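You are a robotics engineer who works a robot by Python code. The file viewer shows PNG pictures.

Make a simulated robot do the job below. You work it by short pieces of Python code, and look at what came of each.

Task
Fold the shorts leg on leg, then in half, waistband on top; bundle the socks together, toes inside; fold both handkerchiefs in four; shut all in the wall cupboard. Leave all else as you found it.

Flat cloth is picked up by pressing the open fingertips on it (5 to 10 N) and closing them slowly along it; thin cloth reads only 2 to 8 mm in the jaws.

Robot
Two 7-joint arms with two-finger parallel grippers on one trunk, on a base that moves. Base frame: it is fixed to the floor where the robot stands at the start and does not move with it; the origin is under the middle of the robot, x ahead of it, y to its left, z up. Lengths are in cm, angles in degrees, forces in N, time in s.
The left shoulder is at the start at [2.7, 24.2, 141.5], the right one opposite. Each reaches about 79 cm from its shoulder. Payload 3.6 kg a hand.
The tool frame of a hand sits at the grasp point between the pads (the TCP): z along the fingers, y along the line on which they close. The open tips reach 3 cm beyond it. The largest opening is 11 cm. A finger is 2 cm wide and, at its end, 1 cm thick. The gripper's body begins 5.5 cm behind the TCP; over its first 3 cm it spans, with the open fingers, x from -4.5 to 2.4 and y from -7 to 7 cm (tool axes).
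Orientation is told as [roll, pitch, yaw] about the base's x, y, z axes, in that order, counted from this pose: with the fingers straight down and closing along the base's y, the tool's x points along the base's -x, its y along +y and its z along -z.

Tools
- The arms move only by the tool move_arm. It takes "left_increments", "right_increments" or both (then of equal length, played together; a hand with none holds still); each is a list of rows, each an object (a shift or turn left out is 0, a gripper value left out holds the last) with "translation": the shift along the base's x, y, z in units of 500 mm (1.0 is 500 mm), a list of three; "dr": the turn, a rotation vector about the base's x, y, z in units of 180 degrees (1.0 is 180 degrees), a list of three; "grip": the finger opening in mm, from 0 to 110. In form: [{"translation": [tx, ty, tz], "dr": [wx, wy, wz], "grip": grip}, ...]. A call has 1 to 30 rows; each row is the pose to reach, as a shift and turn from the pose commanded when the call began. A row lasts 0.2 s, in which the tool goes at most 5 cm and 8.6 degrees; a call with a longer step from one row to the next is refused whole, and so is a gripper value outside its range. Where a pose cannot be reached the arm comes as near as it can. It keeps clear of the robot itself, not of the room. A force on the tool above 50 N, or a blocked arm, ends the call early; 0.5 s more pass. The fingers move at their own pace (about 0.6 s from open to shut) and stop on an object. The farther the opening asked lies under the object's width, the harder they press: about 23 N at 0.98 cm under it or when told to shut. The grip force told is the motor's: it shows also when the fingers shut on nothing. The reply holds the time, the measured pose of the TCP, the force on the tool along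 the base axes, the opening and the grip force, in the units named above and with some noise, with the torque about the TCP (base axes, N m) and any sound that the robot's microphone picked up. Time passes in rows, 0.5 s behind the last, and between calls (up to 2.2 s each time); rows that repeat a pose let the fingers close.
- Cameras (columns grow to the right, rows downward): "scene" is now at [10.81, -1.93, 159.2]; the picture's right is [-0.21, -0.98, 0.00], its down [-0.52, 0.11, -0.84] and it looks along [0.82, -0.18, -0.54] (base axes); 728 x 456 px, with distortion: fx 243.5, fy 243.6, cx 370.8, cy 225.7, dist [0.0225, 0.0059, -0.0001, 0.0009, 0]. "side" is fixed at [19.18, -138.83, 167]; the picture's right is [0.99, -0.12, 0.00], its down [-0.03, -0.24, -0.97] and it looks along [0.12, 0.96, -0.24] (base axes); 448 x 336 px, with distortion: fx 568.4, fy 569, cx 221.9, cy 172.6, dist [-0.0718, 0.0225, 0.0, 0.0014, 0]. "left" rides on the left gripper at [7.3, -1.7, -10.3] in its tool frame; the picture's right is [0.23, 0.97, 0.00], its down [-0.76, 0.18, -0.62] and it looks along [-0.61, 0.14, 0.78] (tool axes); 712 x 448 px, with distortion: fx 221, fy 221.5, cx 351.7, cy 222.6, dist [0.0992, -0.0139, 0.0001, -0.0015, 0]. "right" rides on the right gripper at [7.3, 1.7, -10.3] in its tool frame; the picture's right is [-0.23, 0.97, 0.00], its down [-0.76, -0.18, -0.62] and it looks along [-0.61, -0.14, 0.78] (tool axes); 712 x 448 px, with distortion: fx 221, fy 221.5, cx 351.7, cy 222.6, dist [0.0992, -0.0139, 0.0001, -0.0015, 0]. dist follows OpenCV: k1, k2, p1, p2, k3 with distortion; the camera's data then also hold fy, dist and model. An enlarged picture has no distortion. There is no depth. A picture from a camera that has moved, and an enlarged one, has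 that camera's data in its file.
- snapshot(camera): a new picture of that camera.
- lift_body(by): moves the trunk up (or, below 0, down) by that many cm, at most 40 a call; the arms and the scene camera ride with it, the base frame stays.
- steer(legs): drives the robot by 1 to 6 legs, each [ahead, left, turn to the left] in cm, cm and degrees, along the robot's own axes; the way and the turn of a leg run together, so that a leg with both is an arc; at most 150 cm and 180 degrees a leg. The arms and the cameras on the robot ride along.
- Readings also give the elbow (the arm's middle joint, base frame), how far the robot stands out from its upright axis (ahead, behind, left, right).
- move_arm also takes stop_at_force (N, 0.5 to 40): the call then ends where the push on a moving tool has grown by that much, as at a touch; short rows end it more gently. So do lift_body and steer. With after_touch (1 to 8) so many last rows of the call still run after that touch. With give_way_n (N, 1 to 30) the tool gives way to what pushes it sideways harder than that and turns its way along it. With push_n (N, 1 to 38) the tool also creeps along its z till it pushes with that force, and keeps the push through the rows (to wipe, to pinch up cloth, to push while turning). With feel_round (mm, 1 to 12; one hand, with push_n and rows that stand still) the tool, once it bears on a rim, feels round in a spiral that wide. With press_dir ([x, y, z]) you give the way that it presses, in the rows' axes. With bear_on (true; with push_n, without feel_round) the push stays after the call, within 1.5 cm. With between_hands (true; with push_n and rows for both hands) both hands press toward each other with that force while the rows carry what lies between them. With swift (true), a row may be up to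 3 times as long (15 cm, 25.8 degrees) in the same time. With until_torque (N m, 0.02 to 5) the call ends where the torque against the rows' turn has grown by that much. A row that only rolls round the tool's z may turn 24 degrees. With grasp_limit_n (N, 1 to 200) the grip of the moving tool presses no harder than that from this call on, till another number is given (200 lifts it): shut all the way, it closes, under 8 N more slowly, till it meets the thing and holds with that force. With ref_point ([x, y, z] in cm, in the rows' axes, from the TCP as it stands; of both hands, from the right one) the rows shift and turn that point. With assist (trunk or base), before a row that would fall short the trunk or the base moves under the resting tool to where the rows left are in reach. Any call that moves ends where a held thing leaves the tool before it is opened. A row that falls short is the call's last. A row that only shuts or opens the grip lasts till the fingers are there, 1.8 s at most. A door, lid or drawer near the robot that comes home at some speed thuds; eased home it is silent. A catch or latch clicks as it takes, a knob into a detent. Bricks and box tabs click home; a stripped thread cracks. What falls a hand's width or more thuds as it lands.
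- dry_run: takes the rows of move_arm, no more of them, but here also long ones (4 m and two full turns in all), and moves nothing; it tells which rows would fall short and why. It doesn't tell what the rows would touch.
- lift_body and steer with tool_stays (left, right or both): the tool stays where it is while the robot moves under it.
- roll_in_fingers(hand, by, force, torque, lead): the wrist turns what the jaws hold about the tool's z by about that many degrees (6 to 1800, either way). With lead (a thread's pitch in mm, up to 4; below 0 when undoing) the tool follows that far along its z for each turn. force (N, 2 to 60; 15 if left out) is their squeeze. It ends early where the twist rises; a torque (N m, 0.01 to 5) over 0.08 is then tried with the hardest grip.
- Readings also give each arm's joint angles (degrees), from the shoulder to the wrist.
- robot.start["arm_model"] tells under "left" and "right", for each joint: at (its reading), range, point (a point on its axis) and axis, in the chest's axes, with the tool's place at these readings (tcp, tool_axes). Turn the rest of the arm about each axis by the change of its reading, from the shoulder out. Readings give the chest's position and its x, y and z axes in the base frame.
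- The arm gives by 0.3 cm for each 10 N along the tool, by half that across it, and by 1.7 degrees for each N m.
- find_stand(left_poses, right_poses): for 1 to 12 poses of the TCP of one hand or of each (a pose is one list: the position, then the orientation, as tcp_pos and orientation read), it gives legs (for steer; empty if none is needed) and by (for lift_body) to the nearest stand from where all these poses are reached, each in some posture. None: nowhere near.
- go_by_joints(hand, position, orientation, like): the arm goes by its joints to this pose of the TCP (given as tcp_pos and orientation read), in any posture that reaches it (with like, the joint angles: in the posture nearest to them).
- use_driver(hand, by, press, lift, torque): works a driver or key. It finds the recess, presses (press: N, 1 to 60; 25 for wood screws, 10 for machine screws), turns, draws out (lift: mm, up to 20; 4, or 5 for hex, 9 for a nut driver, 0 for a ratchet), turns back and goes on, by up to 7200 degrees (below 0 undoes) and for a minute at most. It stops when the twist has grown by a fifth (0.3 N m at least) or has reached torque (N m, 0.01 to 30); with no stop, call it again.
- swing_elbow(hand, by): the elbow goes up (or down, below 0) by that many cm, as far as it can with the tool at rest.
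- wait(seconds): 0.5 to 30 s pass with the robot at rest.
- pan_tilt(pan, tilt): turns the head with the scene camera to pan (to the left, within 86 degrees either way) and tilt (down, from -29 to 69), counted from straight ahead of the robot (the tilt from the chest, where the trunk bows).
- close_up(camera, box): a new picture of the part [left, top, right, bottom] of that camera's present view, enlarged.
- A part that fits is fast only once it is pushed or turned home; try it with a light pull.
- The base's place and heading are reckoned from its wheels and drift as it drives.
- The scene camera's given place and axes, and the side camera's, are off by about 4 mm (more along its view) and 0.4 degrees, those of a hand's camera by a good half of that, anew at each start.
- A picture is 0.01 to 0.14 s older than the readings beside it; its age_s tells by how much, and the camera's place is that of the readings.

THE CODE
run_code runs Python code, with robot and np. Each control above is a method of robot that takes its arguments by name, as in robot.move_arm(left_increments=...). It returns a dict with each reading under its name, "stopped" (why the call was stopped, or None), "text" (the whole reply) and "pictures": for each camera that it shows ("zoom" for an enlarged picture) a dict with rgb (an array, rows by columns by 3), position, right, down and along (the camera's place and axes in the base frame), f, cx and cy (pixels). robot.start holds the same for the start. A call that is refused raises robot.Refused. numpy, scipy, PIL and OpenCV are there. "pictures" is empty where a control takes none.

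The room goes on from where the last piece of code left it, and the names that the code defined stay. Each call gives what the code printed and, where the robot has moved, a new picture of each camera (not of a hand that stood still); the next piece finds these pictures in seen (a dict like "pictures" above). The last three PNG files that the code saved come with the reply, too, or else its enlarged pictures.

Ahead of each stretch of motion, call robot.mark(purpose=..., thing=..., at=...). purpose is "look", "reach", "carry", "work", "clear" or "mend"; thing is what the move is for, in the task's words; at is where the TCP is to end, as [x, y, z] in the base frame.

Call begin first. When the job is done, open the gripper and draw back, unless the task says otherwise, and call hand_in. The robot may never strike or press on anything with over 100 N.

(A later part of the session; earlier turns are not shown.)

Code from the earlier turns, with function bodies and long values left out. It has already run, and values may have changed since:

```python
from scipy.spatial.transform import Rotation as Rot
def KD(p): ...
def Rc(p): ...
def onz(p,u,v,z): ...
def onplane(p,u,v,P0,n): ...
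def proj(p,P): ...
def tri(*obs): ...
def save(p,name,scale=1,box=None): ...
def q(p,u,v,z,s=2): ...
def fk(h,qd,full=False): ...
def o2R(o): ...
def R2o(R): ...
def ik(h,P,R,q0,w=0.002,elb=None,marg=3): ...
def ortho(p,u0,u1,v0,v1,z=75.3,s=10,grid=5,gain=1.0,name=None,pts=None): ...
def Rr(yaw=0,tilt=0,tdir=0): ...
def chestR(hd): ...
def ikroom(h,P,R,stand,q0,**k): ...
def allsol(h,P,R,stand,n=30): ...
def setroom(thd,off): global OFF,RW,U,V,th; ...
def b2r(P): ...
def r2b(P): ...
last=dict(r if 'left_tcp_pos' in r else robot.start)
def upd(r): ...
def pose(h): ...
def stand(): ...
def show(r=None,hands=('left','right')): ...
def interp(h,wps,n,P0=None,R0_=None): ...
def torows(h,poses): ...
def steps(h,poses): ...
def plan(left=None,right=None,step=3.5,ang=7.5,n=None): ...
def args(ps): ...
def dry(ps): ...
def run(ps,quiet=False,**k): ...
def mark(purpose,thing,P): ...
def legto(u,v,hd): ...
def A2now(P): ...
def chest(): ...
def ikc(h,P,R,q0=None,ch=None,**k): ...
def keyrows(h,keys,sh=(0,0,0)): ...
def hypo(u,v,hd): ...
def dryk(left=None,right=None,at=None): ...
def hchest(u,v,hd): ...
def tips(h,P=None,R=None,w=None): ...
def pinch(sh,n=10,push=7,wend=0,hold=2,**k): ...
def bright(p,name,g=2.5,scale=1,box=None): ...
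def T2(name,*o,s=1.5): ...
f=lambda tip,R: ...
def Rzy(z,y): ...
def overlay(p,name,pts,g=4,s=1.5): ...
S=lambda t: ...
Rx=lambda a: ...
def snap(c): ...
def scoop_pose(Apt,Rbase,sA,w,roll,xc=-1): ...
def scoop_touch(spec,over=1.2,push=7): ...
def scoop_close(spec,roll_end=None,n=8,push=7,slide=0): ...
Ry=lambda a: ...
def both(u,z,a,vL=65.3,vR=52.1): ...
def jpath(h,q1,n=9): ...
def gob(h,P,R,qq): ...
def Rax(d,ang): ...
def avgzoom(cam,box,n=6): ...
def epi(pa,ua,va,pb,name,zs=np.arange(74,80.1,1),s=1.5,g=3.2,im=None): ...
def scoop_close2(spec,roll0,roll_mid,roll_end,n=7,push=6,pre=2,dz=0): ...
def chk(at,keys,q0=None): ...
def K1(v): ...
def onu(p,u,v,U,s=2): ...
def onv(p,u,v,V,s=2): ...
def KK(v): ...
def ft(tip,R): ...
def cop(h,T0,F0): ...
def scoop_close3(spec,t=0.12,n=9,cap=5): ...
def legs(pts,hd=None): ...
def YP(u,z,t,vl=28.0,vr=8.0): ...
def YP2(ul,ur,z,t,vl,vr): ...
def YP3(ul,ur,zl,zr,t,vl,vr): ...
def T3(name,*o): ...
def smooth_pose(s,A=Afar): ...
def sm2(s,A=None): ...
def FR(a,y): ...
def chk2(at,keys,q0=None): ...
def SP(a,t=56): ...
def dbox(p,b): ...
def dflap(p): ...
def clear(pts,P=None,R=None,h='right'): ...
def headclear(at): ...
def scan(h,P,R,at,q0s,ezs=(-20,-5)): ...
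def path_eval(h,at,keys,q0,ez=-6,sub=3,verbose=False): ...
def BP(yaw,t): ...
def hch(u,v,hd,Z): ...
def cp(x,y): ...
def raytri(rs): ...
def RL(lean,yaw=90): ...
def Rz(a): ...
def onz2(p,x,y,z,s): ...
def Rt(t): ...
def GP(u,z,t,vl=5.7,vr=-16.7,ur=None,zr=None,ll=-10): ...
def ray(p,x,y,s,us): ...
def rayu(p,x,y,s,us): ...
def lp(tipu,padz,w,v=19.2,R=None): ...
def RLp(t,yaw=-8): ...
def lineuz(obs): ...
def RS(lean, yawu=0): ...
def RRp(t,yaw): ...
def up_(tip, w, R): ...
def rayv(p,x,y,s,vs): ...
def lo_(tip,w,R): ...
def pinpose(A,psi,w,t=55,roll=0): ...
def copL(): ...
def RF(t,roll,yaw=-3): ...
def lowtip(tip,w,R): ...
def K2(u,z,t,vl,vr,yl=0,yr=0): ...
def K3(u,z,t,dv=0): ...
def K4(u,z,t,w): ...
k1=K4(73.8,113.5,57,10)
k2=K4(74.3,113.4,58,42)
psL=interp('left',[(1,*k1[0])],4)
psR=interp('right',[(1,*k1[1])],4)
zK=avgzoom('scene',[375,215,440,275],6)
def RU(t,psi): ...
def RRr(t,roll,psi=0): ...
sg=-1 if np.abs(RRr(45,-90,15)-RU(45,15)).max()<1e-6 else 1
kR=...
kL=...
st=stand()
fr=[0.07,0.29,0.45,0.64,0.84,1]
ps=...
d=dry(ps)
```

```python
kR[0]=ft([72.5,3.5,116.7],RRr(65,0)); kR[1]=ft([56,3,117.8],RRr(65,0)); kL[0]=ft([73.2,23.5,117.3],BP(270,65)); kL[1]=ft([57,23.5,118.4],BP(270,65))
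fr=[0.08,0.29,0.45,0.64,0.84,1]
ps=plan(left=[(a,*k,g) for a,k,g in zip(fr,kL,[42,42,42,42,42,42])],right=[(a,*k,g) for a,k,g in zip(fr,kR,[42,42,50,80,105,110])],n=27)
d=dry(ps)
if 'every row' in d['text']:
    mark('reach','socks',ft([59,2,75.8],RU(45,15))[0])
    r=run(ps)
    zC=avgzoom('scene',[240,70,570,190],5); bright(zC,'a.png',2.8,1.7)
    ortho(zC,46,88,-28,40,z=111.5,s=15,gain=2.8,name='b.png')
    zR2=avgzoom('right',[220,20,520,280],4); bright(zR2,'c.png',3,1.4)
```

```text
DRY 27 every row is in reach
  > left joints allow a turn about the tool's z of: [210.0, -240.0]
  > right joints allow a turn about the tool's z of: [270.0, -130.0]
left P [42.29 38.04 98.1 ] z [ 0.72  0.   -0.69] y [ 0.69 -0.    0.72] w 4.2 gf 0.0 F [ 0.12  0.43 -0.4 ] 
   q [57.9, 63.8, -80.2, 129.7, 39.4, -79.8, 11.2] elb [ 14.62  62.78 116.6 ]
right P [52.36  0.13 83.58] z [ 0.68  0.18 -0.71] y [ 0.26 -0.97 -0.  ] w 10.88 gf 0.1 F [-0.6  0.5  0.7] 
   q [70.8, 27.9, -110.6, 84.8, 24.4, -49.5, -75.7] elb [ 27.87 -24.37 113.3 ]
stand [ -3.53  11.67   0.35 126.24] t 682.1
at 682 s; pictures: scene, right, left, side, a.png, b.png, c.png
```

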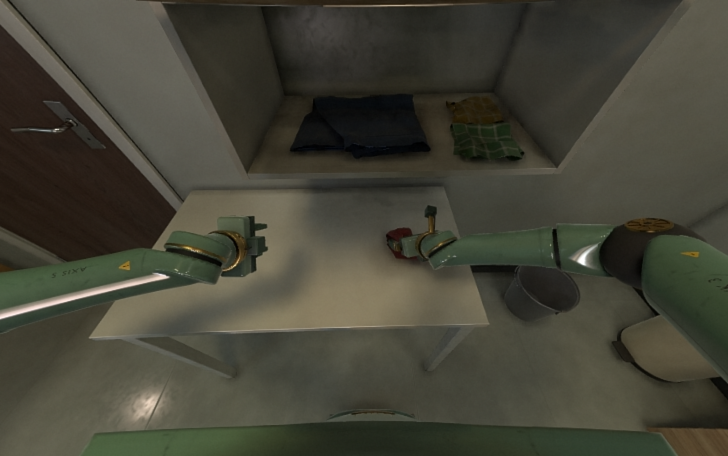

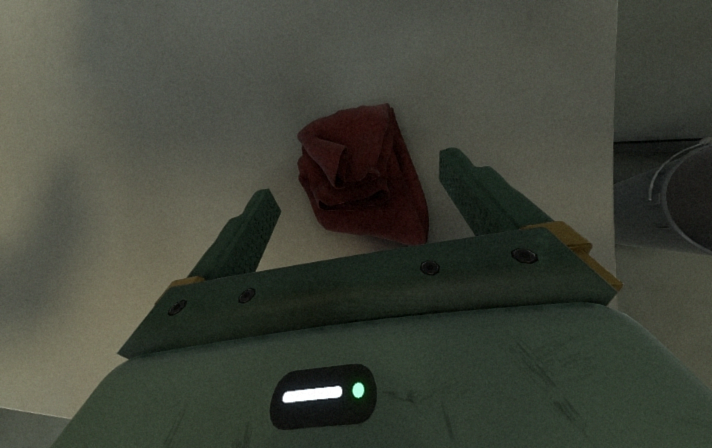

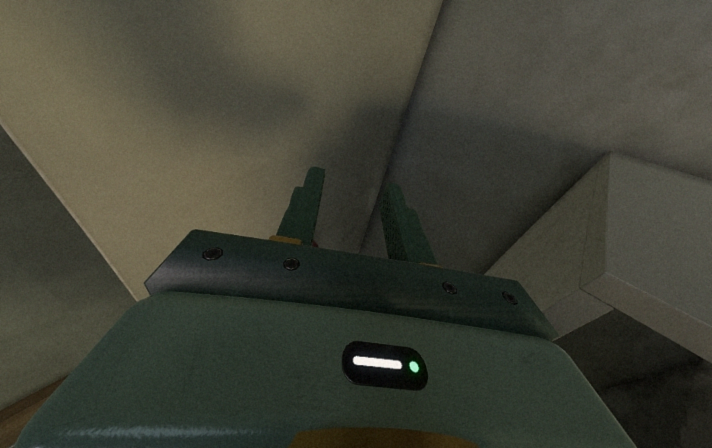

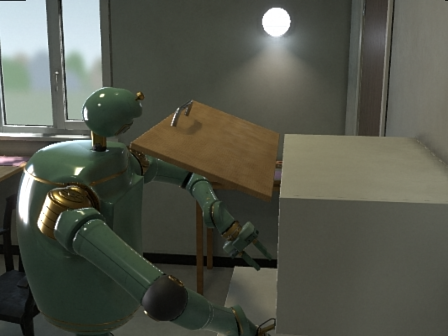

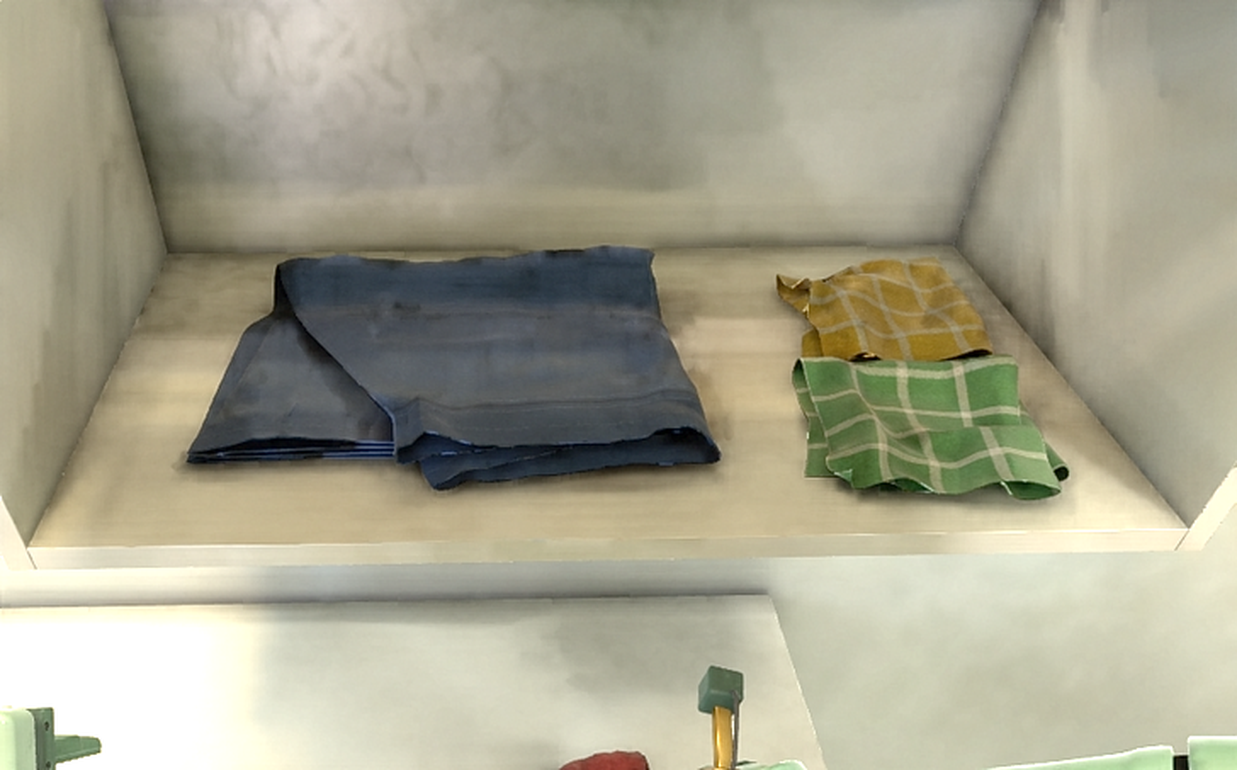

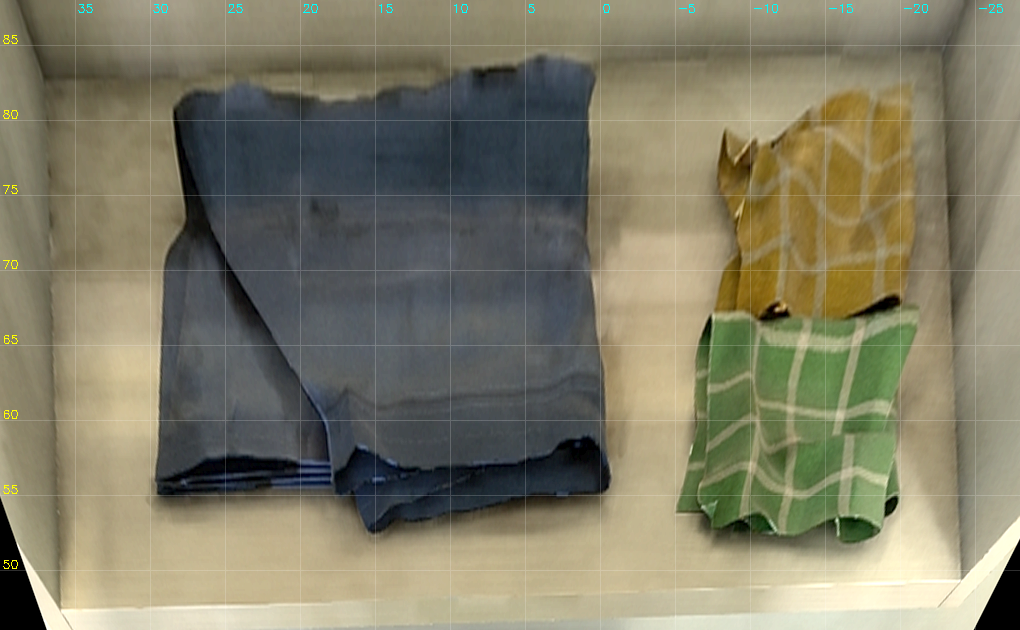

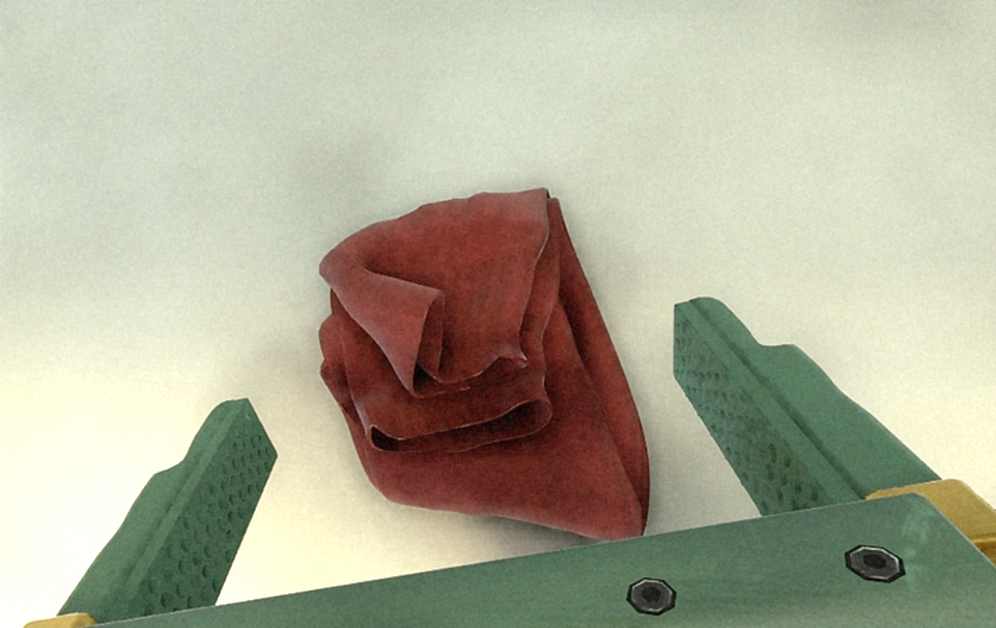

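```python
ortho(zR2,46,70,-10,14,z=76,s=28,gain=3,name='b.png')
T3('cuff corner',(zR2,443,294,1.4),(zK,460,203,1.4))
T3('cuff2',(zR2,414,391,1.4),(zK,440,306,1.4))
T3('far left',(zR2,320,270,1.4),(zK,283,210,1.4))
T3('inner cuff L',(zR2,370,432,1.4),(zK,402,326,1.4))
T3('near right',(zR2,640,536,1.4),(zK,703,473,1.4))
T3('far right',(zR2,547,188,1.4),(zK,530,136,1.4))
```

```text
cuff corner [58.21  1.87 78.97] [0.09, 0.09]
cuff2 [55.21  2.69 77.87] [0.21, 0.21]
far left [59.91  7.17 76.63] [0.24, 0.24]
inner cuff L [53.68  3.9  78.78] [0.04, 0.04]
near right [51.23 -5.32 74.63] [0.08, 0.08]
far right [63.46 -1.05 76.06] [0.24, 0.24]
at 682 s; pictures: b.png
```

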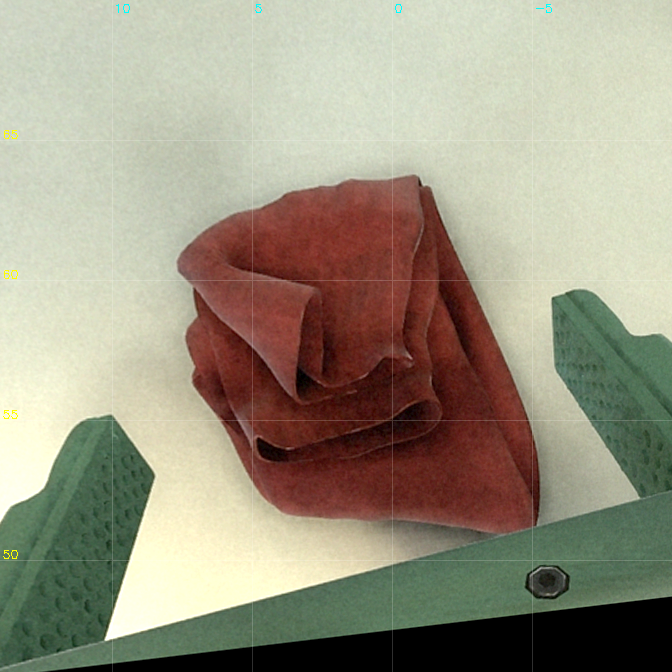

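```python
Rk=RU(45,15)
ps=plan(right=[(0.55,*ft([58.3,2.08,79.2],Rk),110),(1,*ft([59.4,2.38,74.95],Rk),110)],step=2)
P1,R1,_=ps['right'][-1]
d=dry(ps)
if 'every row' in d['text']:
    r=run(ps)
    zR2=avgzoom('right',[200,20,520,280],3); bright(zR2,'b.png',3,1.3)
    if not r['stopped']:
        P1,R1=pose('right')
        r=run({'right':[(P1+[0,0,0.01*i],R1,g) for i,g in enumerate((98,86,74,62,52,44,44))]},grasp_limit_n=10)
        zR2=avgzoom('right',[200,20,520,280],3); bright(zR2,'c.png',3,1.3)
```

```text
DRY 6 every row is in reach
  > right joints allow a turn about the tool's z of: [260.0, -130.0]
right P [57.41  1.83 77.11] z [ 0.68  0.18 -0.71] y [ 0.26 -0.97 -0.  ] w 10.88 gf 0.0 F [-0.23  0.67 -0.1 ] 
   q [64.6, 12.6, -112.0, 52.3, 21.4, -30.1, -82.0] elb [ 28.08 -16.39 109.4 ]
stand [ -3.53  11.67   0.35 126.24] t 683.8
  > right joints allow a turn about the tool's z of: [260.0, -130.0]
right P [57.36  1.83 77.2 ] z [ 0.68  0.18 -0.71] y [ 0.26 -0.97  0.  ] w 4.41 gf 0.9 F [-0.21  0.57  0.  ] 
   q [64.8, 12.9, -112.1, 52.7, 21.5, -30.0, -82.2] elb [ 28.09 -16.5  109.5 ]
stand [ -3.53  11.67   0.35 126.24] t 688.9
at 689 s; pictures: scene, right, side, b.png, c.png
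```

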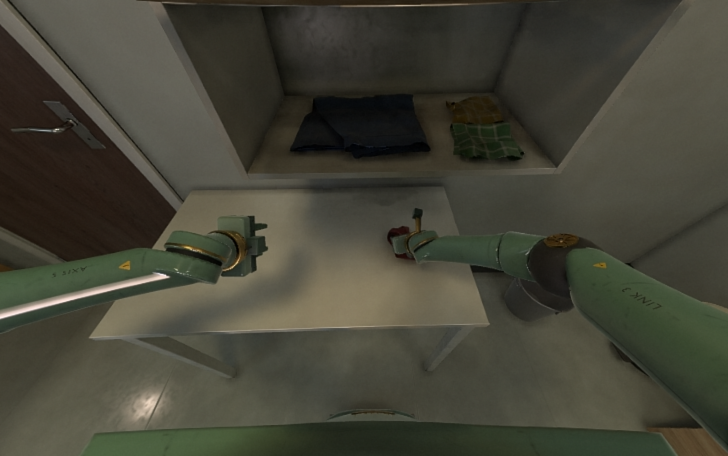

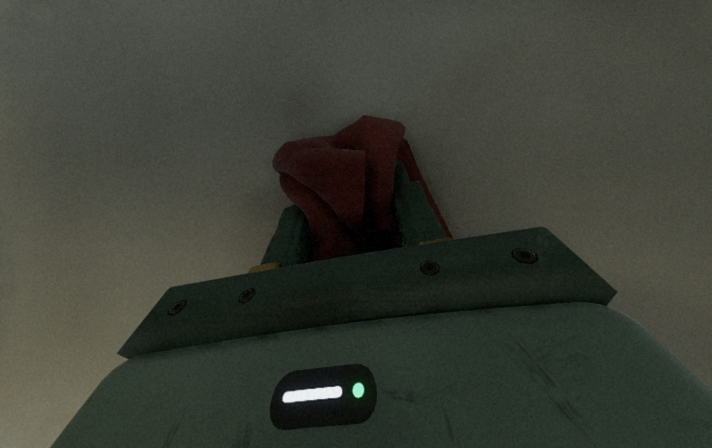

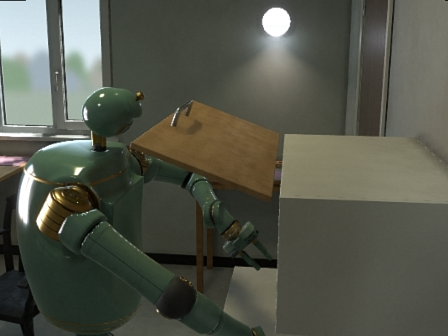

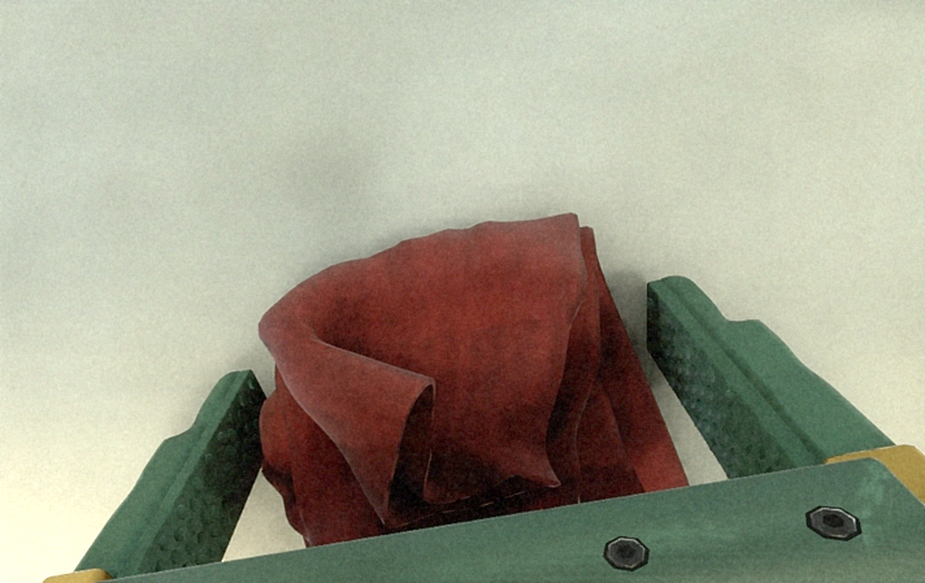

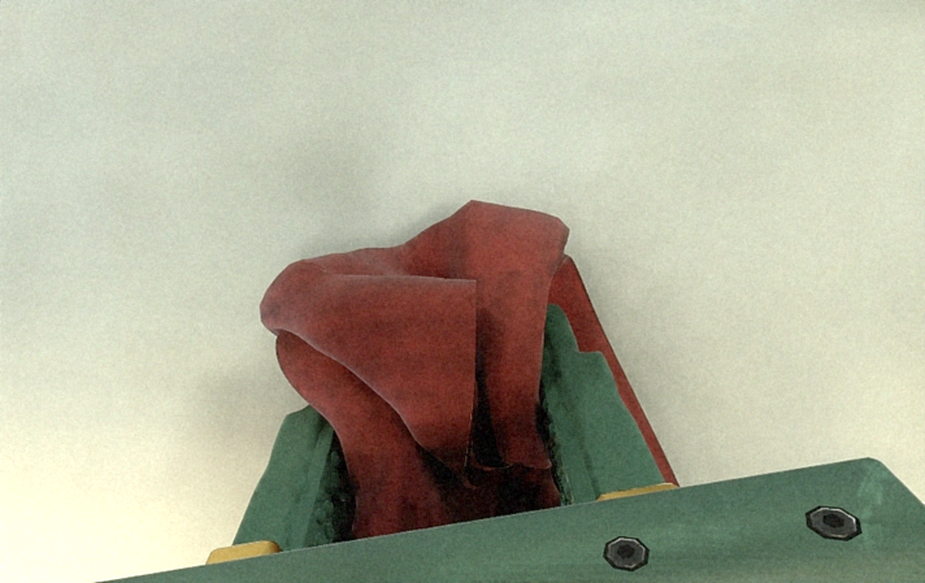

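```python
P1,R1=pose('right')
r=run({'right':[(P1,R1,30)]})
mark('carry','socks',ft([74,-3.5,112.5],RU(55,0))[0])
ps=plan(right=[(0.4,*ft([58.6,2.2,79.5],RU(46,14))),(1,*ft([52.5,2,86.5],RU(48,10)))],step=2.2)
r=run(ps)
zR2=avgzoom('right',[200,20,520,280],3); bright(zR2,'c.png',3,1.3)
zK2=avgzoom('scene',[360,195,470,285],4); bright(zK2,'a.png',2.4,1.3)
pL=snap('left'); bright(pL,'b.png',2.6,1.4)
```

```text
> right joints allow a turn about the tool's z of: [260.0, -130.0]
right P [57.34  1.85 77.2 ] z [ 0.68  0.18 -0.71] y [ 0.26 -0.97 -0.  ] w 2.9 gf 2.1 F [-0.1  -0.02  0.9 ] 
   q [64.8, 12.8, -112.1, 52.8, 21.6, -30.1, -82.3] elb [ 28.16 -16.45 109.49]
stand [ -3.53  11.67   0.35 126.24] t 690.5
  > right joints allow a turn about the tool's z of: [260.0, -140.0]
right P [50.31  1.54 88.55] z [ 0.73  0.13 -0.67] y [ 0.17 -0.98 -0.  ] w 2.9 gf 1.7 F [ 0.18  0.14 -0.4 ] 
   q [71.6, 30.1, -106.5, 97.4, 28.0, -66.8, -67.7] elb [ 27.66 -25.43 114.1 ]
stand [ -3.53  11.67   0.35 126.28] t 692.6
at 694 s; pictures: scene, right, side, c.png, a.png, b.png
```

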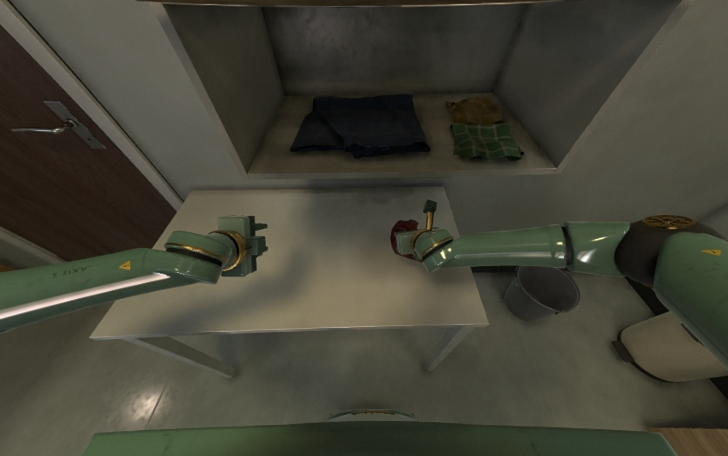

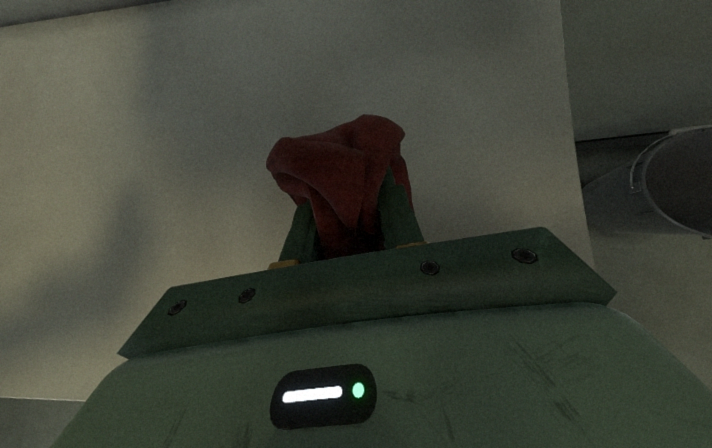

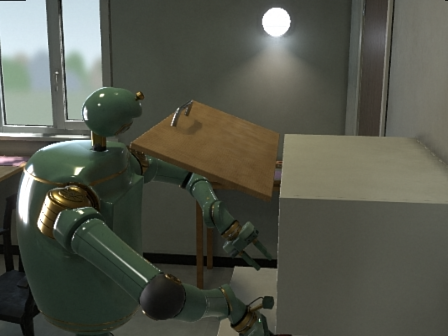

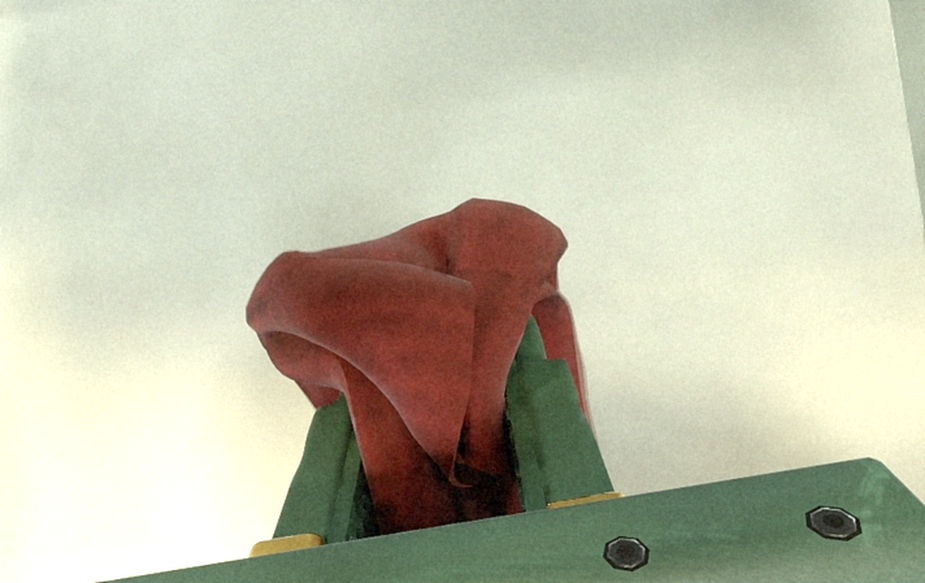

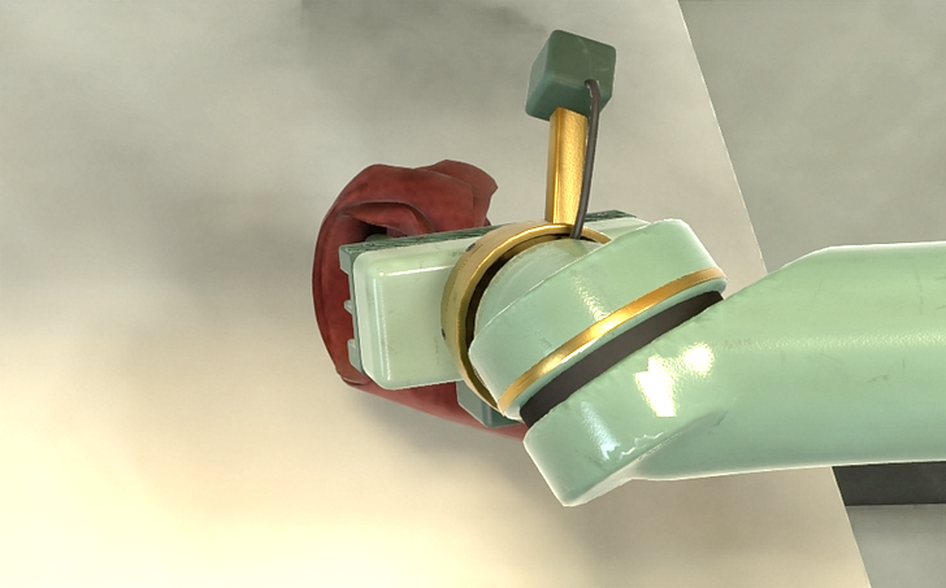

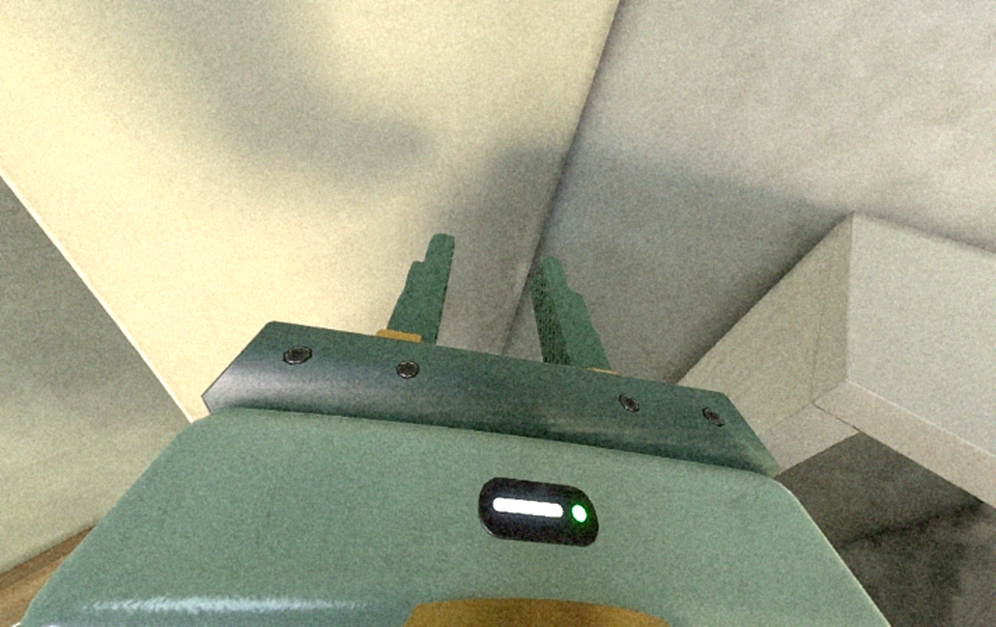

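```python
kR=[ft([45.5,2.5,97],RU(50,5)),ft([43.5,3.5,108.5],RU(52,0)),ft([45,3,119.8],RU(66,-3))]
print(path_eval('right',stand(),kR,last['right_joint angles'],ez=None,verbose=True)[:3])
ps=plan(right=[(0.35,*kR[0],23),(0.66,*kR[1],23),(1,*kR[2],23)],step=3)
d=dry(ps)
if 'every row' in d['text']:
    r=run(ps)
    zD=avgzoom('side',[190,200,300,310],4); bright(zD,'a.png',2.6,1.7)
    zR2=avgzoom('right',[160,0,560,280],3); bright(zR2,'c.png',3,1.3)
```

```text
[43.  2. 99.] [  75.   33. -100.  123.   45. -101.  -54.] e 0.0 elb [ 28. -27. 116.] wr [ 29.   1. 111.] d 34 (7.4, 'floor20')
   [ 41.   4. 110.] [  87.   29.  -91.  132.   75. -127.  -37.] e 0.0 elb [ 30. -25. 122.] wr [ 26.   3. 122.] d 30 (11.9, 'floor25')
   [ 42.   3. 121.] [ 100.   27.  -88.  134.   85. -140.  -27.] e 0.0 elb [ 31. -24. 129.] wr [ 25.   4. 129.] d 29 (5.0, 'flap20')
(0.0, 10, (5.0, 'flap20'))
DRY 16 every row is in reach
  > right joints allow a turn about the tool's z of: [200.0, -140.0]
right P [ 42.34   3.24 120.96] z [ 0.91 -0.05 -0.41] y [-0.06 -1.    0.  ] w 2.31 gf 1.9 F [ 0.06  0.73 -0.2 ] 
   q [95.8, 27.6, -85.0, 134.8, 85.0, -143.3, -28.1] elb [ 30.97 -24.08 126.79]
stand [ -3.53  11.67   0.35 126.3 ] t 697.9
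at 699 s; pictures: scene, right, side, a.png, c.png
```

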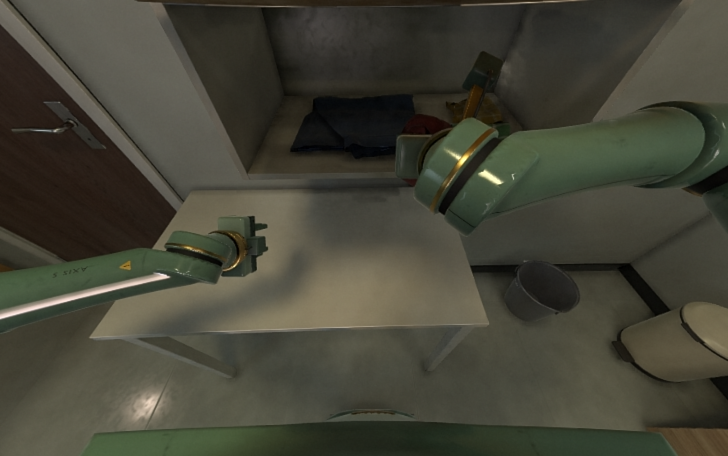

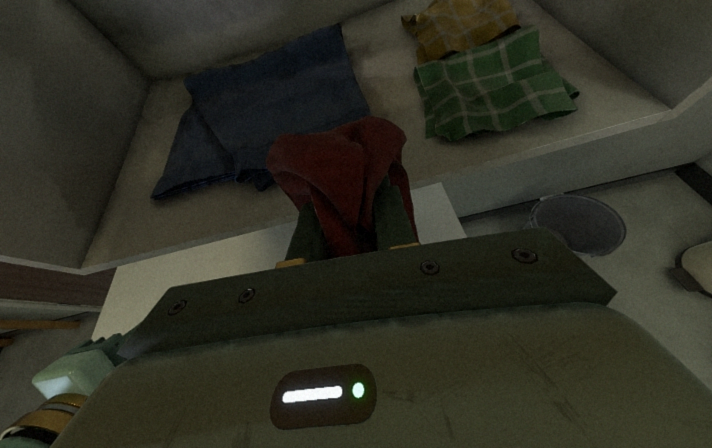

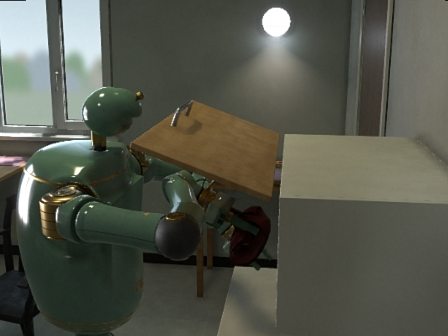

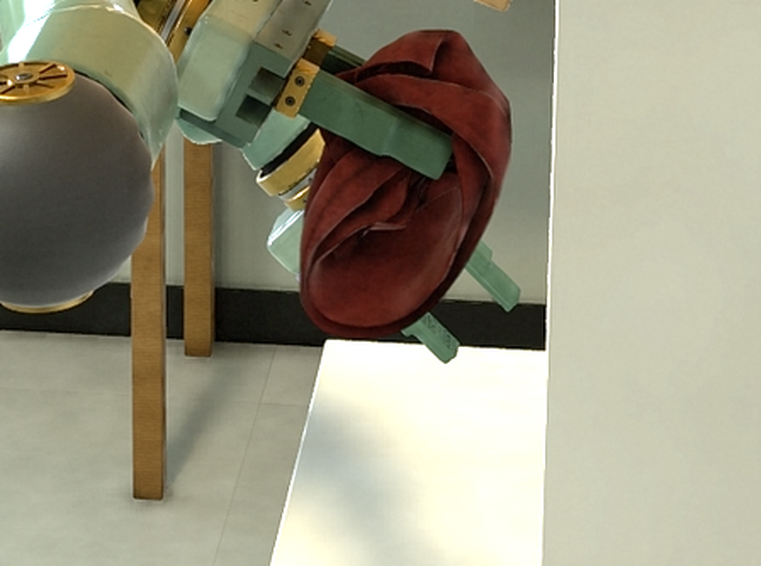

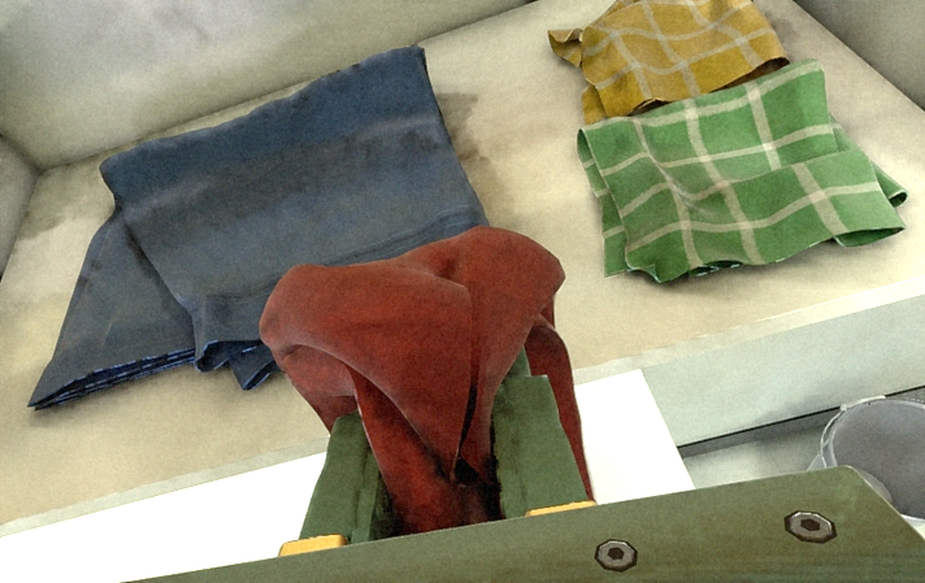

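```python
ortho(zR2,46,84,-24,16,z=111.0,s=22,gain=3,name='b.png')
for n_,xy in [('shorts edge far',(424,48)),('mid',(455,150)),('near',(487,222)),('green far L',(577,132)),('green near L',(605,274)),('yellow near L',(583,118)),('yellow far L',(548,33)),('lip',(700,333))]: print(n_,q(zR2,*xy,110.3,1.3),q(zR2,*xy,111.8,1.3))
kR=[ft([49,-0.5,122.3],RU(80,0)),ft([58,-2.3,122.9],RU(85,0)),ft([67.5,-2.3,122.6],RU(84,0)),ft([69,-2.2,119.3],RU(72,0)),ft([71,-2.2,115.5],RU(60,0)),ft([72,-2.2,112.8],RU(52,0))]
print(path_eval('right',stand(),kR,last['right_joint angles'],ez=None,verbose=True)[:3]); dryk(right=kR)
```

```text
shorts edge far [ 88.76   0.51 110.3 ] [ 85.06   0.62 111.8 ]
mid [ 72.53   0.26 110.3 ] [ 69.96   0.38 111.8 ]
near [ 63.88  -0.49 110.3 ] [ 61.92  -0.32 111.8 ]
green far L [ 70.35  -8.14 110.3 ] [ 67.94  -7.43 111.8 ]
green near L [ 56.81  -6.01 110.3 ] [ 55.35  -5.45 111.8 ]
yellow near L [ 71.71  -8.94 110.3 ] [ 69.2   -8.18 111.8 ]
yellow far L [ 84.5   -9.62 110.3 ] [ 81.1   -8.81 111.8 ]
lip [ 51.24  -9.13 110.3 ] [ 50.17  -8.35 111.8 ]
   [ 46.  -0. 123.] [  99.   37.  -94.  135.   53. -120.  -44.] e 0.0 elb [ 28. -29. 128.] wr [ 27.  -1. 126.] d 28 (4.7, 'flap20')
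   [ 55.  -2. 123.] [ 102.   38. -100.  118.   34.  -95.  -55.] e 0.0 elb [ 28. -30. 129.] wr [ 36.  -2. 125.] d 36 (2.5, 'flap20')
   [ 65.  -2. 123.] [ 103.   31. -103.   94.   28.  -73.  -62.] e 0.0 elb [ 30. -26. 129.] wr [ 46.  -2. 125.] d 45 (1.1, 'top20')
   [ 66.  -2. 120.] [ 104.   28. -104.   87.   43.  -67.  -73.] e 0.0 elb [ 31. -25. 130.] wr [ 48.  -2. 126.] d 48 (1.9, 'top20')
   [ 68.  -2. 117.] [ 104.   23. -105.   75.   59.  -60.  -88.] e 0.0 elb [ 31. -22. 130.] wr [ 52.  -2. 126.] d 51 (1.8, 'top18')
   [ 70.  -2. 115.] [ 102.   19. -104.   64.   72.  -59. -100.] e 0.0 elb [ 32. -20. 129.] wr [ 55.  -2. 126.] d 54 (2.0, 'top18')
(0.0, 9, (1.1, 'top20'))
None every row is in reach
at 701 s; pictures: scene, side, b.png
```

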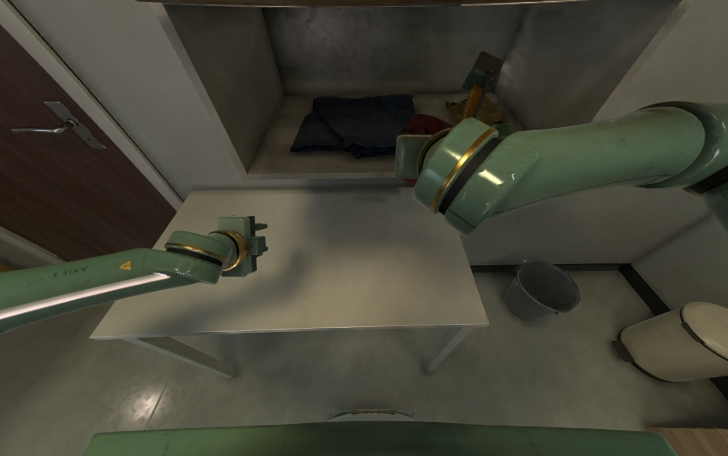

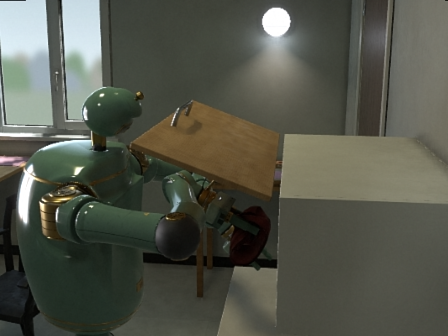

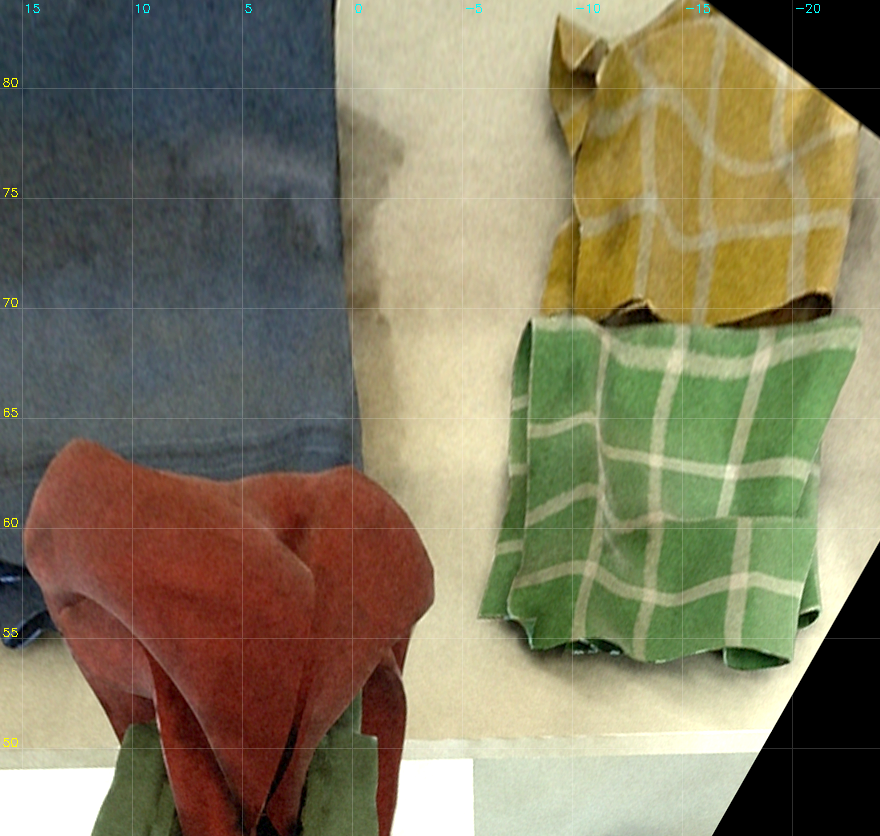

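```python
kR=[ft([49,-0.8,122.0],RU(80,0)),ft([58,-2.7,122.5],RU(85,0)),ft([70.5,-3.1,122.2],RU(84,0)),ft([71.8,-3.1,119.0],RU(72,0)),ft([73.6,-3.1,115.5],RU(60,0)),ft([74.6,-3.1,113.0],RU(53,0))]
print(path_eval('right',stand(),kR,last['right_joint angles'],ez=None)[:3])
mark('carry','socks',kR[-1][0])
ps=plan(right=[(a,*k) for a,k in zip([0.16,0.34,0.58,0.72,0.87,1],kR)],n=22)
print(steps('right',ps['right'])); d=dry(ps)
if 'every row' in d['text']:
    r=run(ps)
    zR2=avgzoom('right',[160,0,560,280],4); bright(zR2,'c.png',3.5,1.3)
    zC=avgzoom('scene',[350,50,530,175],4); bright(zC,'a.png',2.8,1.4)
```

```text
(0.0, 9, (1.5, 'top20'))
(np.float64(3.3720995888699234), np.float64(4.4708597187936014))
DRY 22 every row is in reach
  > right joints allow a turn about the tool's z of: [340.0, -60.0]
right P [ 72.14  -3.23 114.8 ] z [ 0.8 -0.  -0.6] y [ 0. -1.  0.] w 2.31 gf 0.9 F [ 0.22  0.45 -0.3 ] 
   q [99.2, 17.4, -98.7, 55.7, 70.7, -56.1, -109.2] elb [ 32.47 -18.71 127.9 ]
stand [ -3.53  11.67   0.35 126.25] t 706.1
at 707 s; pictures: scene, right, side, c.png, a.png
```

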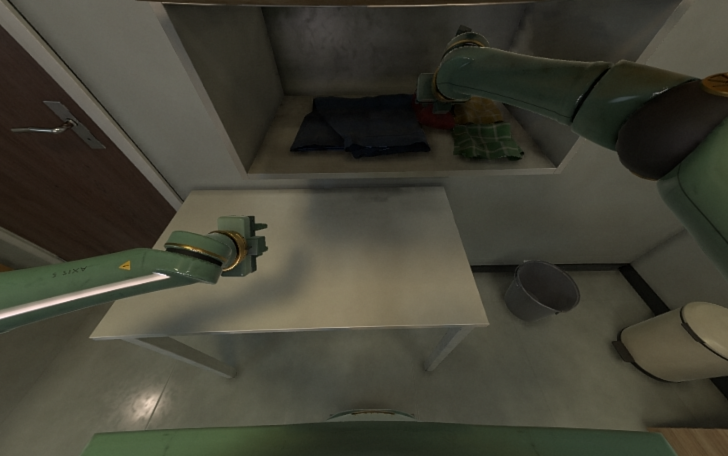

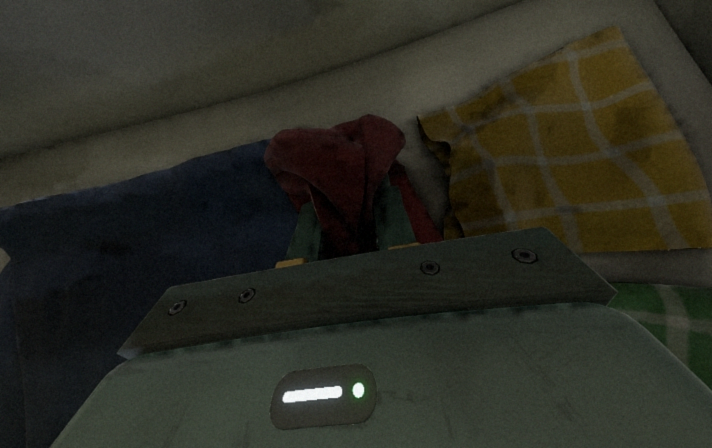

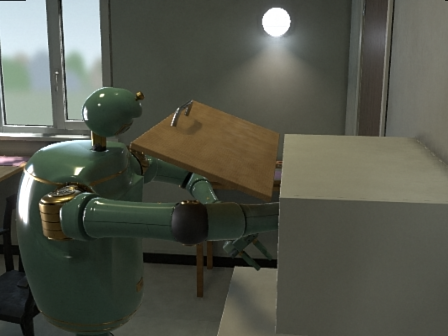

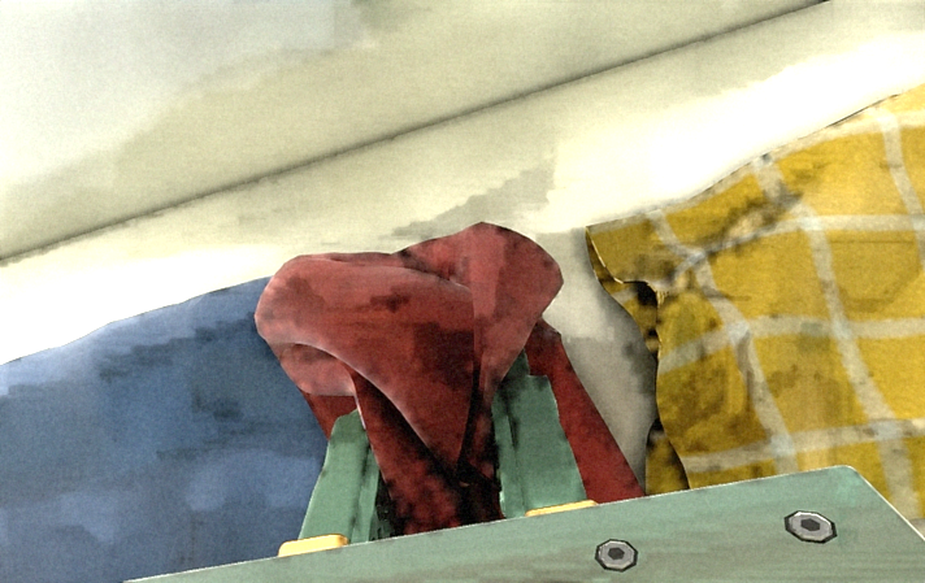

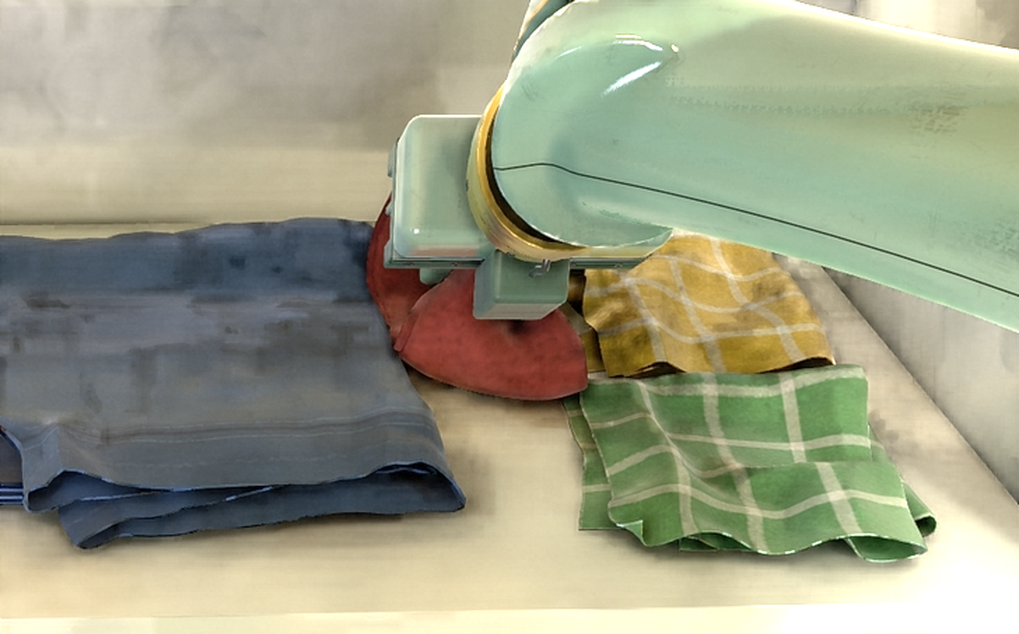

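```python
show(None)
P,R=pose('right'); print('tips',P+3*R[:,2])
kO=[ft([75.2,-3.1,112.7],RU(52,0)),ft([75.2,-3.2,113.2],RU(53,0)),ft([73.5,-3.3,116.5],RU(61,0)),ft([69,-3.3,120.3],RU(75,0))]
print(path_eval('right',stand(),kO,last['right_joint angles'],ez=None,verbose=True)[:3]); dryk(right=kO)
zR2=avgzoom('right',[160,0,560,280],5); bright(zR2,'c.png',3.2,1.3)
ortho(zR2,62,88,-18,12,z=111.0,s=26,gain=3,name='b.png')
```

```text
left P [42.32 38.02 98.12] z [ 0.72  0.   -0.69] y [ 0.69 -0.    0.72] w 4.2 gf 0.0 F [ 0.24  0.35 -0.5 ] 
   q [57.9, 63.7, -80.2, 129.6, 39.5, -79.8, 11.2] elb [ 14.62  62.78 116.6 ]
right P [ 72.14  -3.23 114.8 ] z [ 0.8 -0.  -0.6] y [ 0. -1.  0.] w 2.31 gf 0.9 F [ 0.22  0.45 -0.3 ] 
   q [99.2, 17.4, -98.7, 55.7, 70.7, -56.1, -109.2] elb [ 32.47 -18.71 127.9 ]
stand [ -3.53  11.67   0.35 126.25] t 706.1
tips [ 74.54  -3.23 113.  ]
   [ 73.  -3. 115.] [  98.   14.  -98.   50.   73.  -56. -113.] e 0.0 elb [ 33. -18. 128.] wr [ 58.  -3. 126.] d 57 (2.1, 'top18')
   [ 73.  -3. 115.] [  99.   15.  -98.   51.   72.  -55. -112.] e 0.0 elb [ 33. -18. 128.] wr [ 58.  -3. 126.] d 57 (1.9, 'top18')
   [ 71.  -3. 118.] [101.  22. -99.  67.  59. -58. -96.] e 0.0 elb [ 32. -22. 129.] wr [ 54.  -3. 127.] d 53 (1.1, 'top18')
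   [ 66.  -3. 121.] [ 99.  31. -96.  89.  38. -69. -76.] e 0.0 elb [ 30. -26. 128.] wr [ 48.  -3. 126.] d 47 (1.5, 'top20')
(0.0, 37, (1.1, 'top18'))
None every row is in reach
at 710 s; pictures: scene, side, c.png, b.png
```

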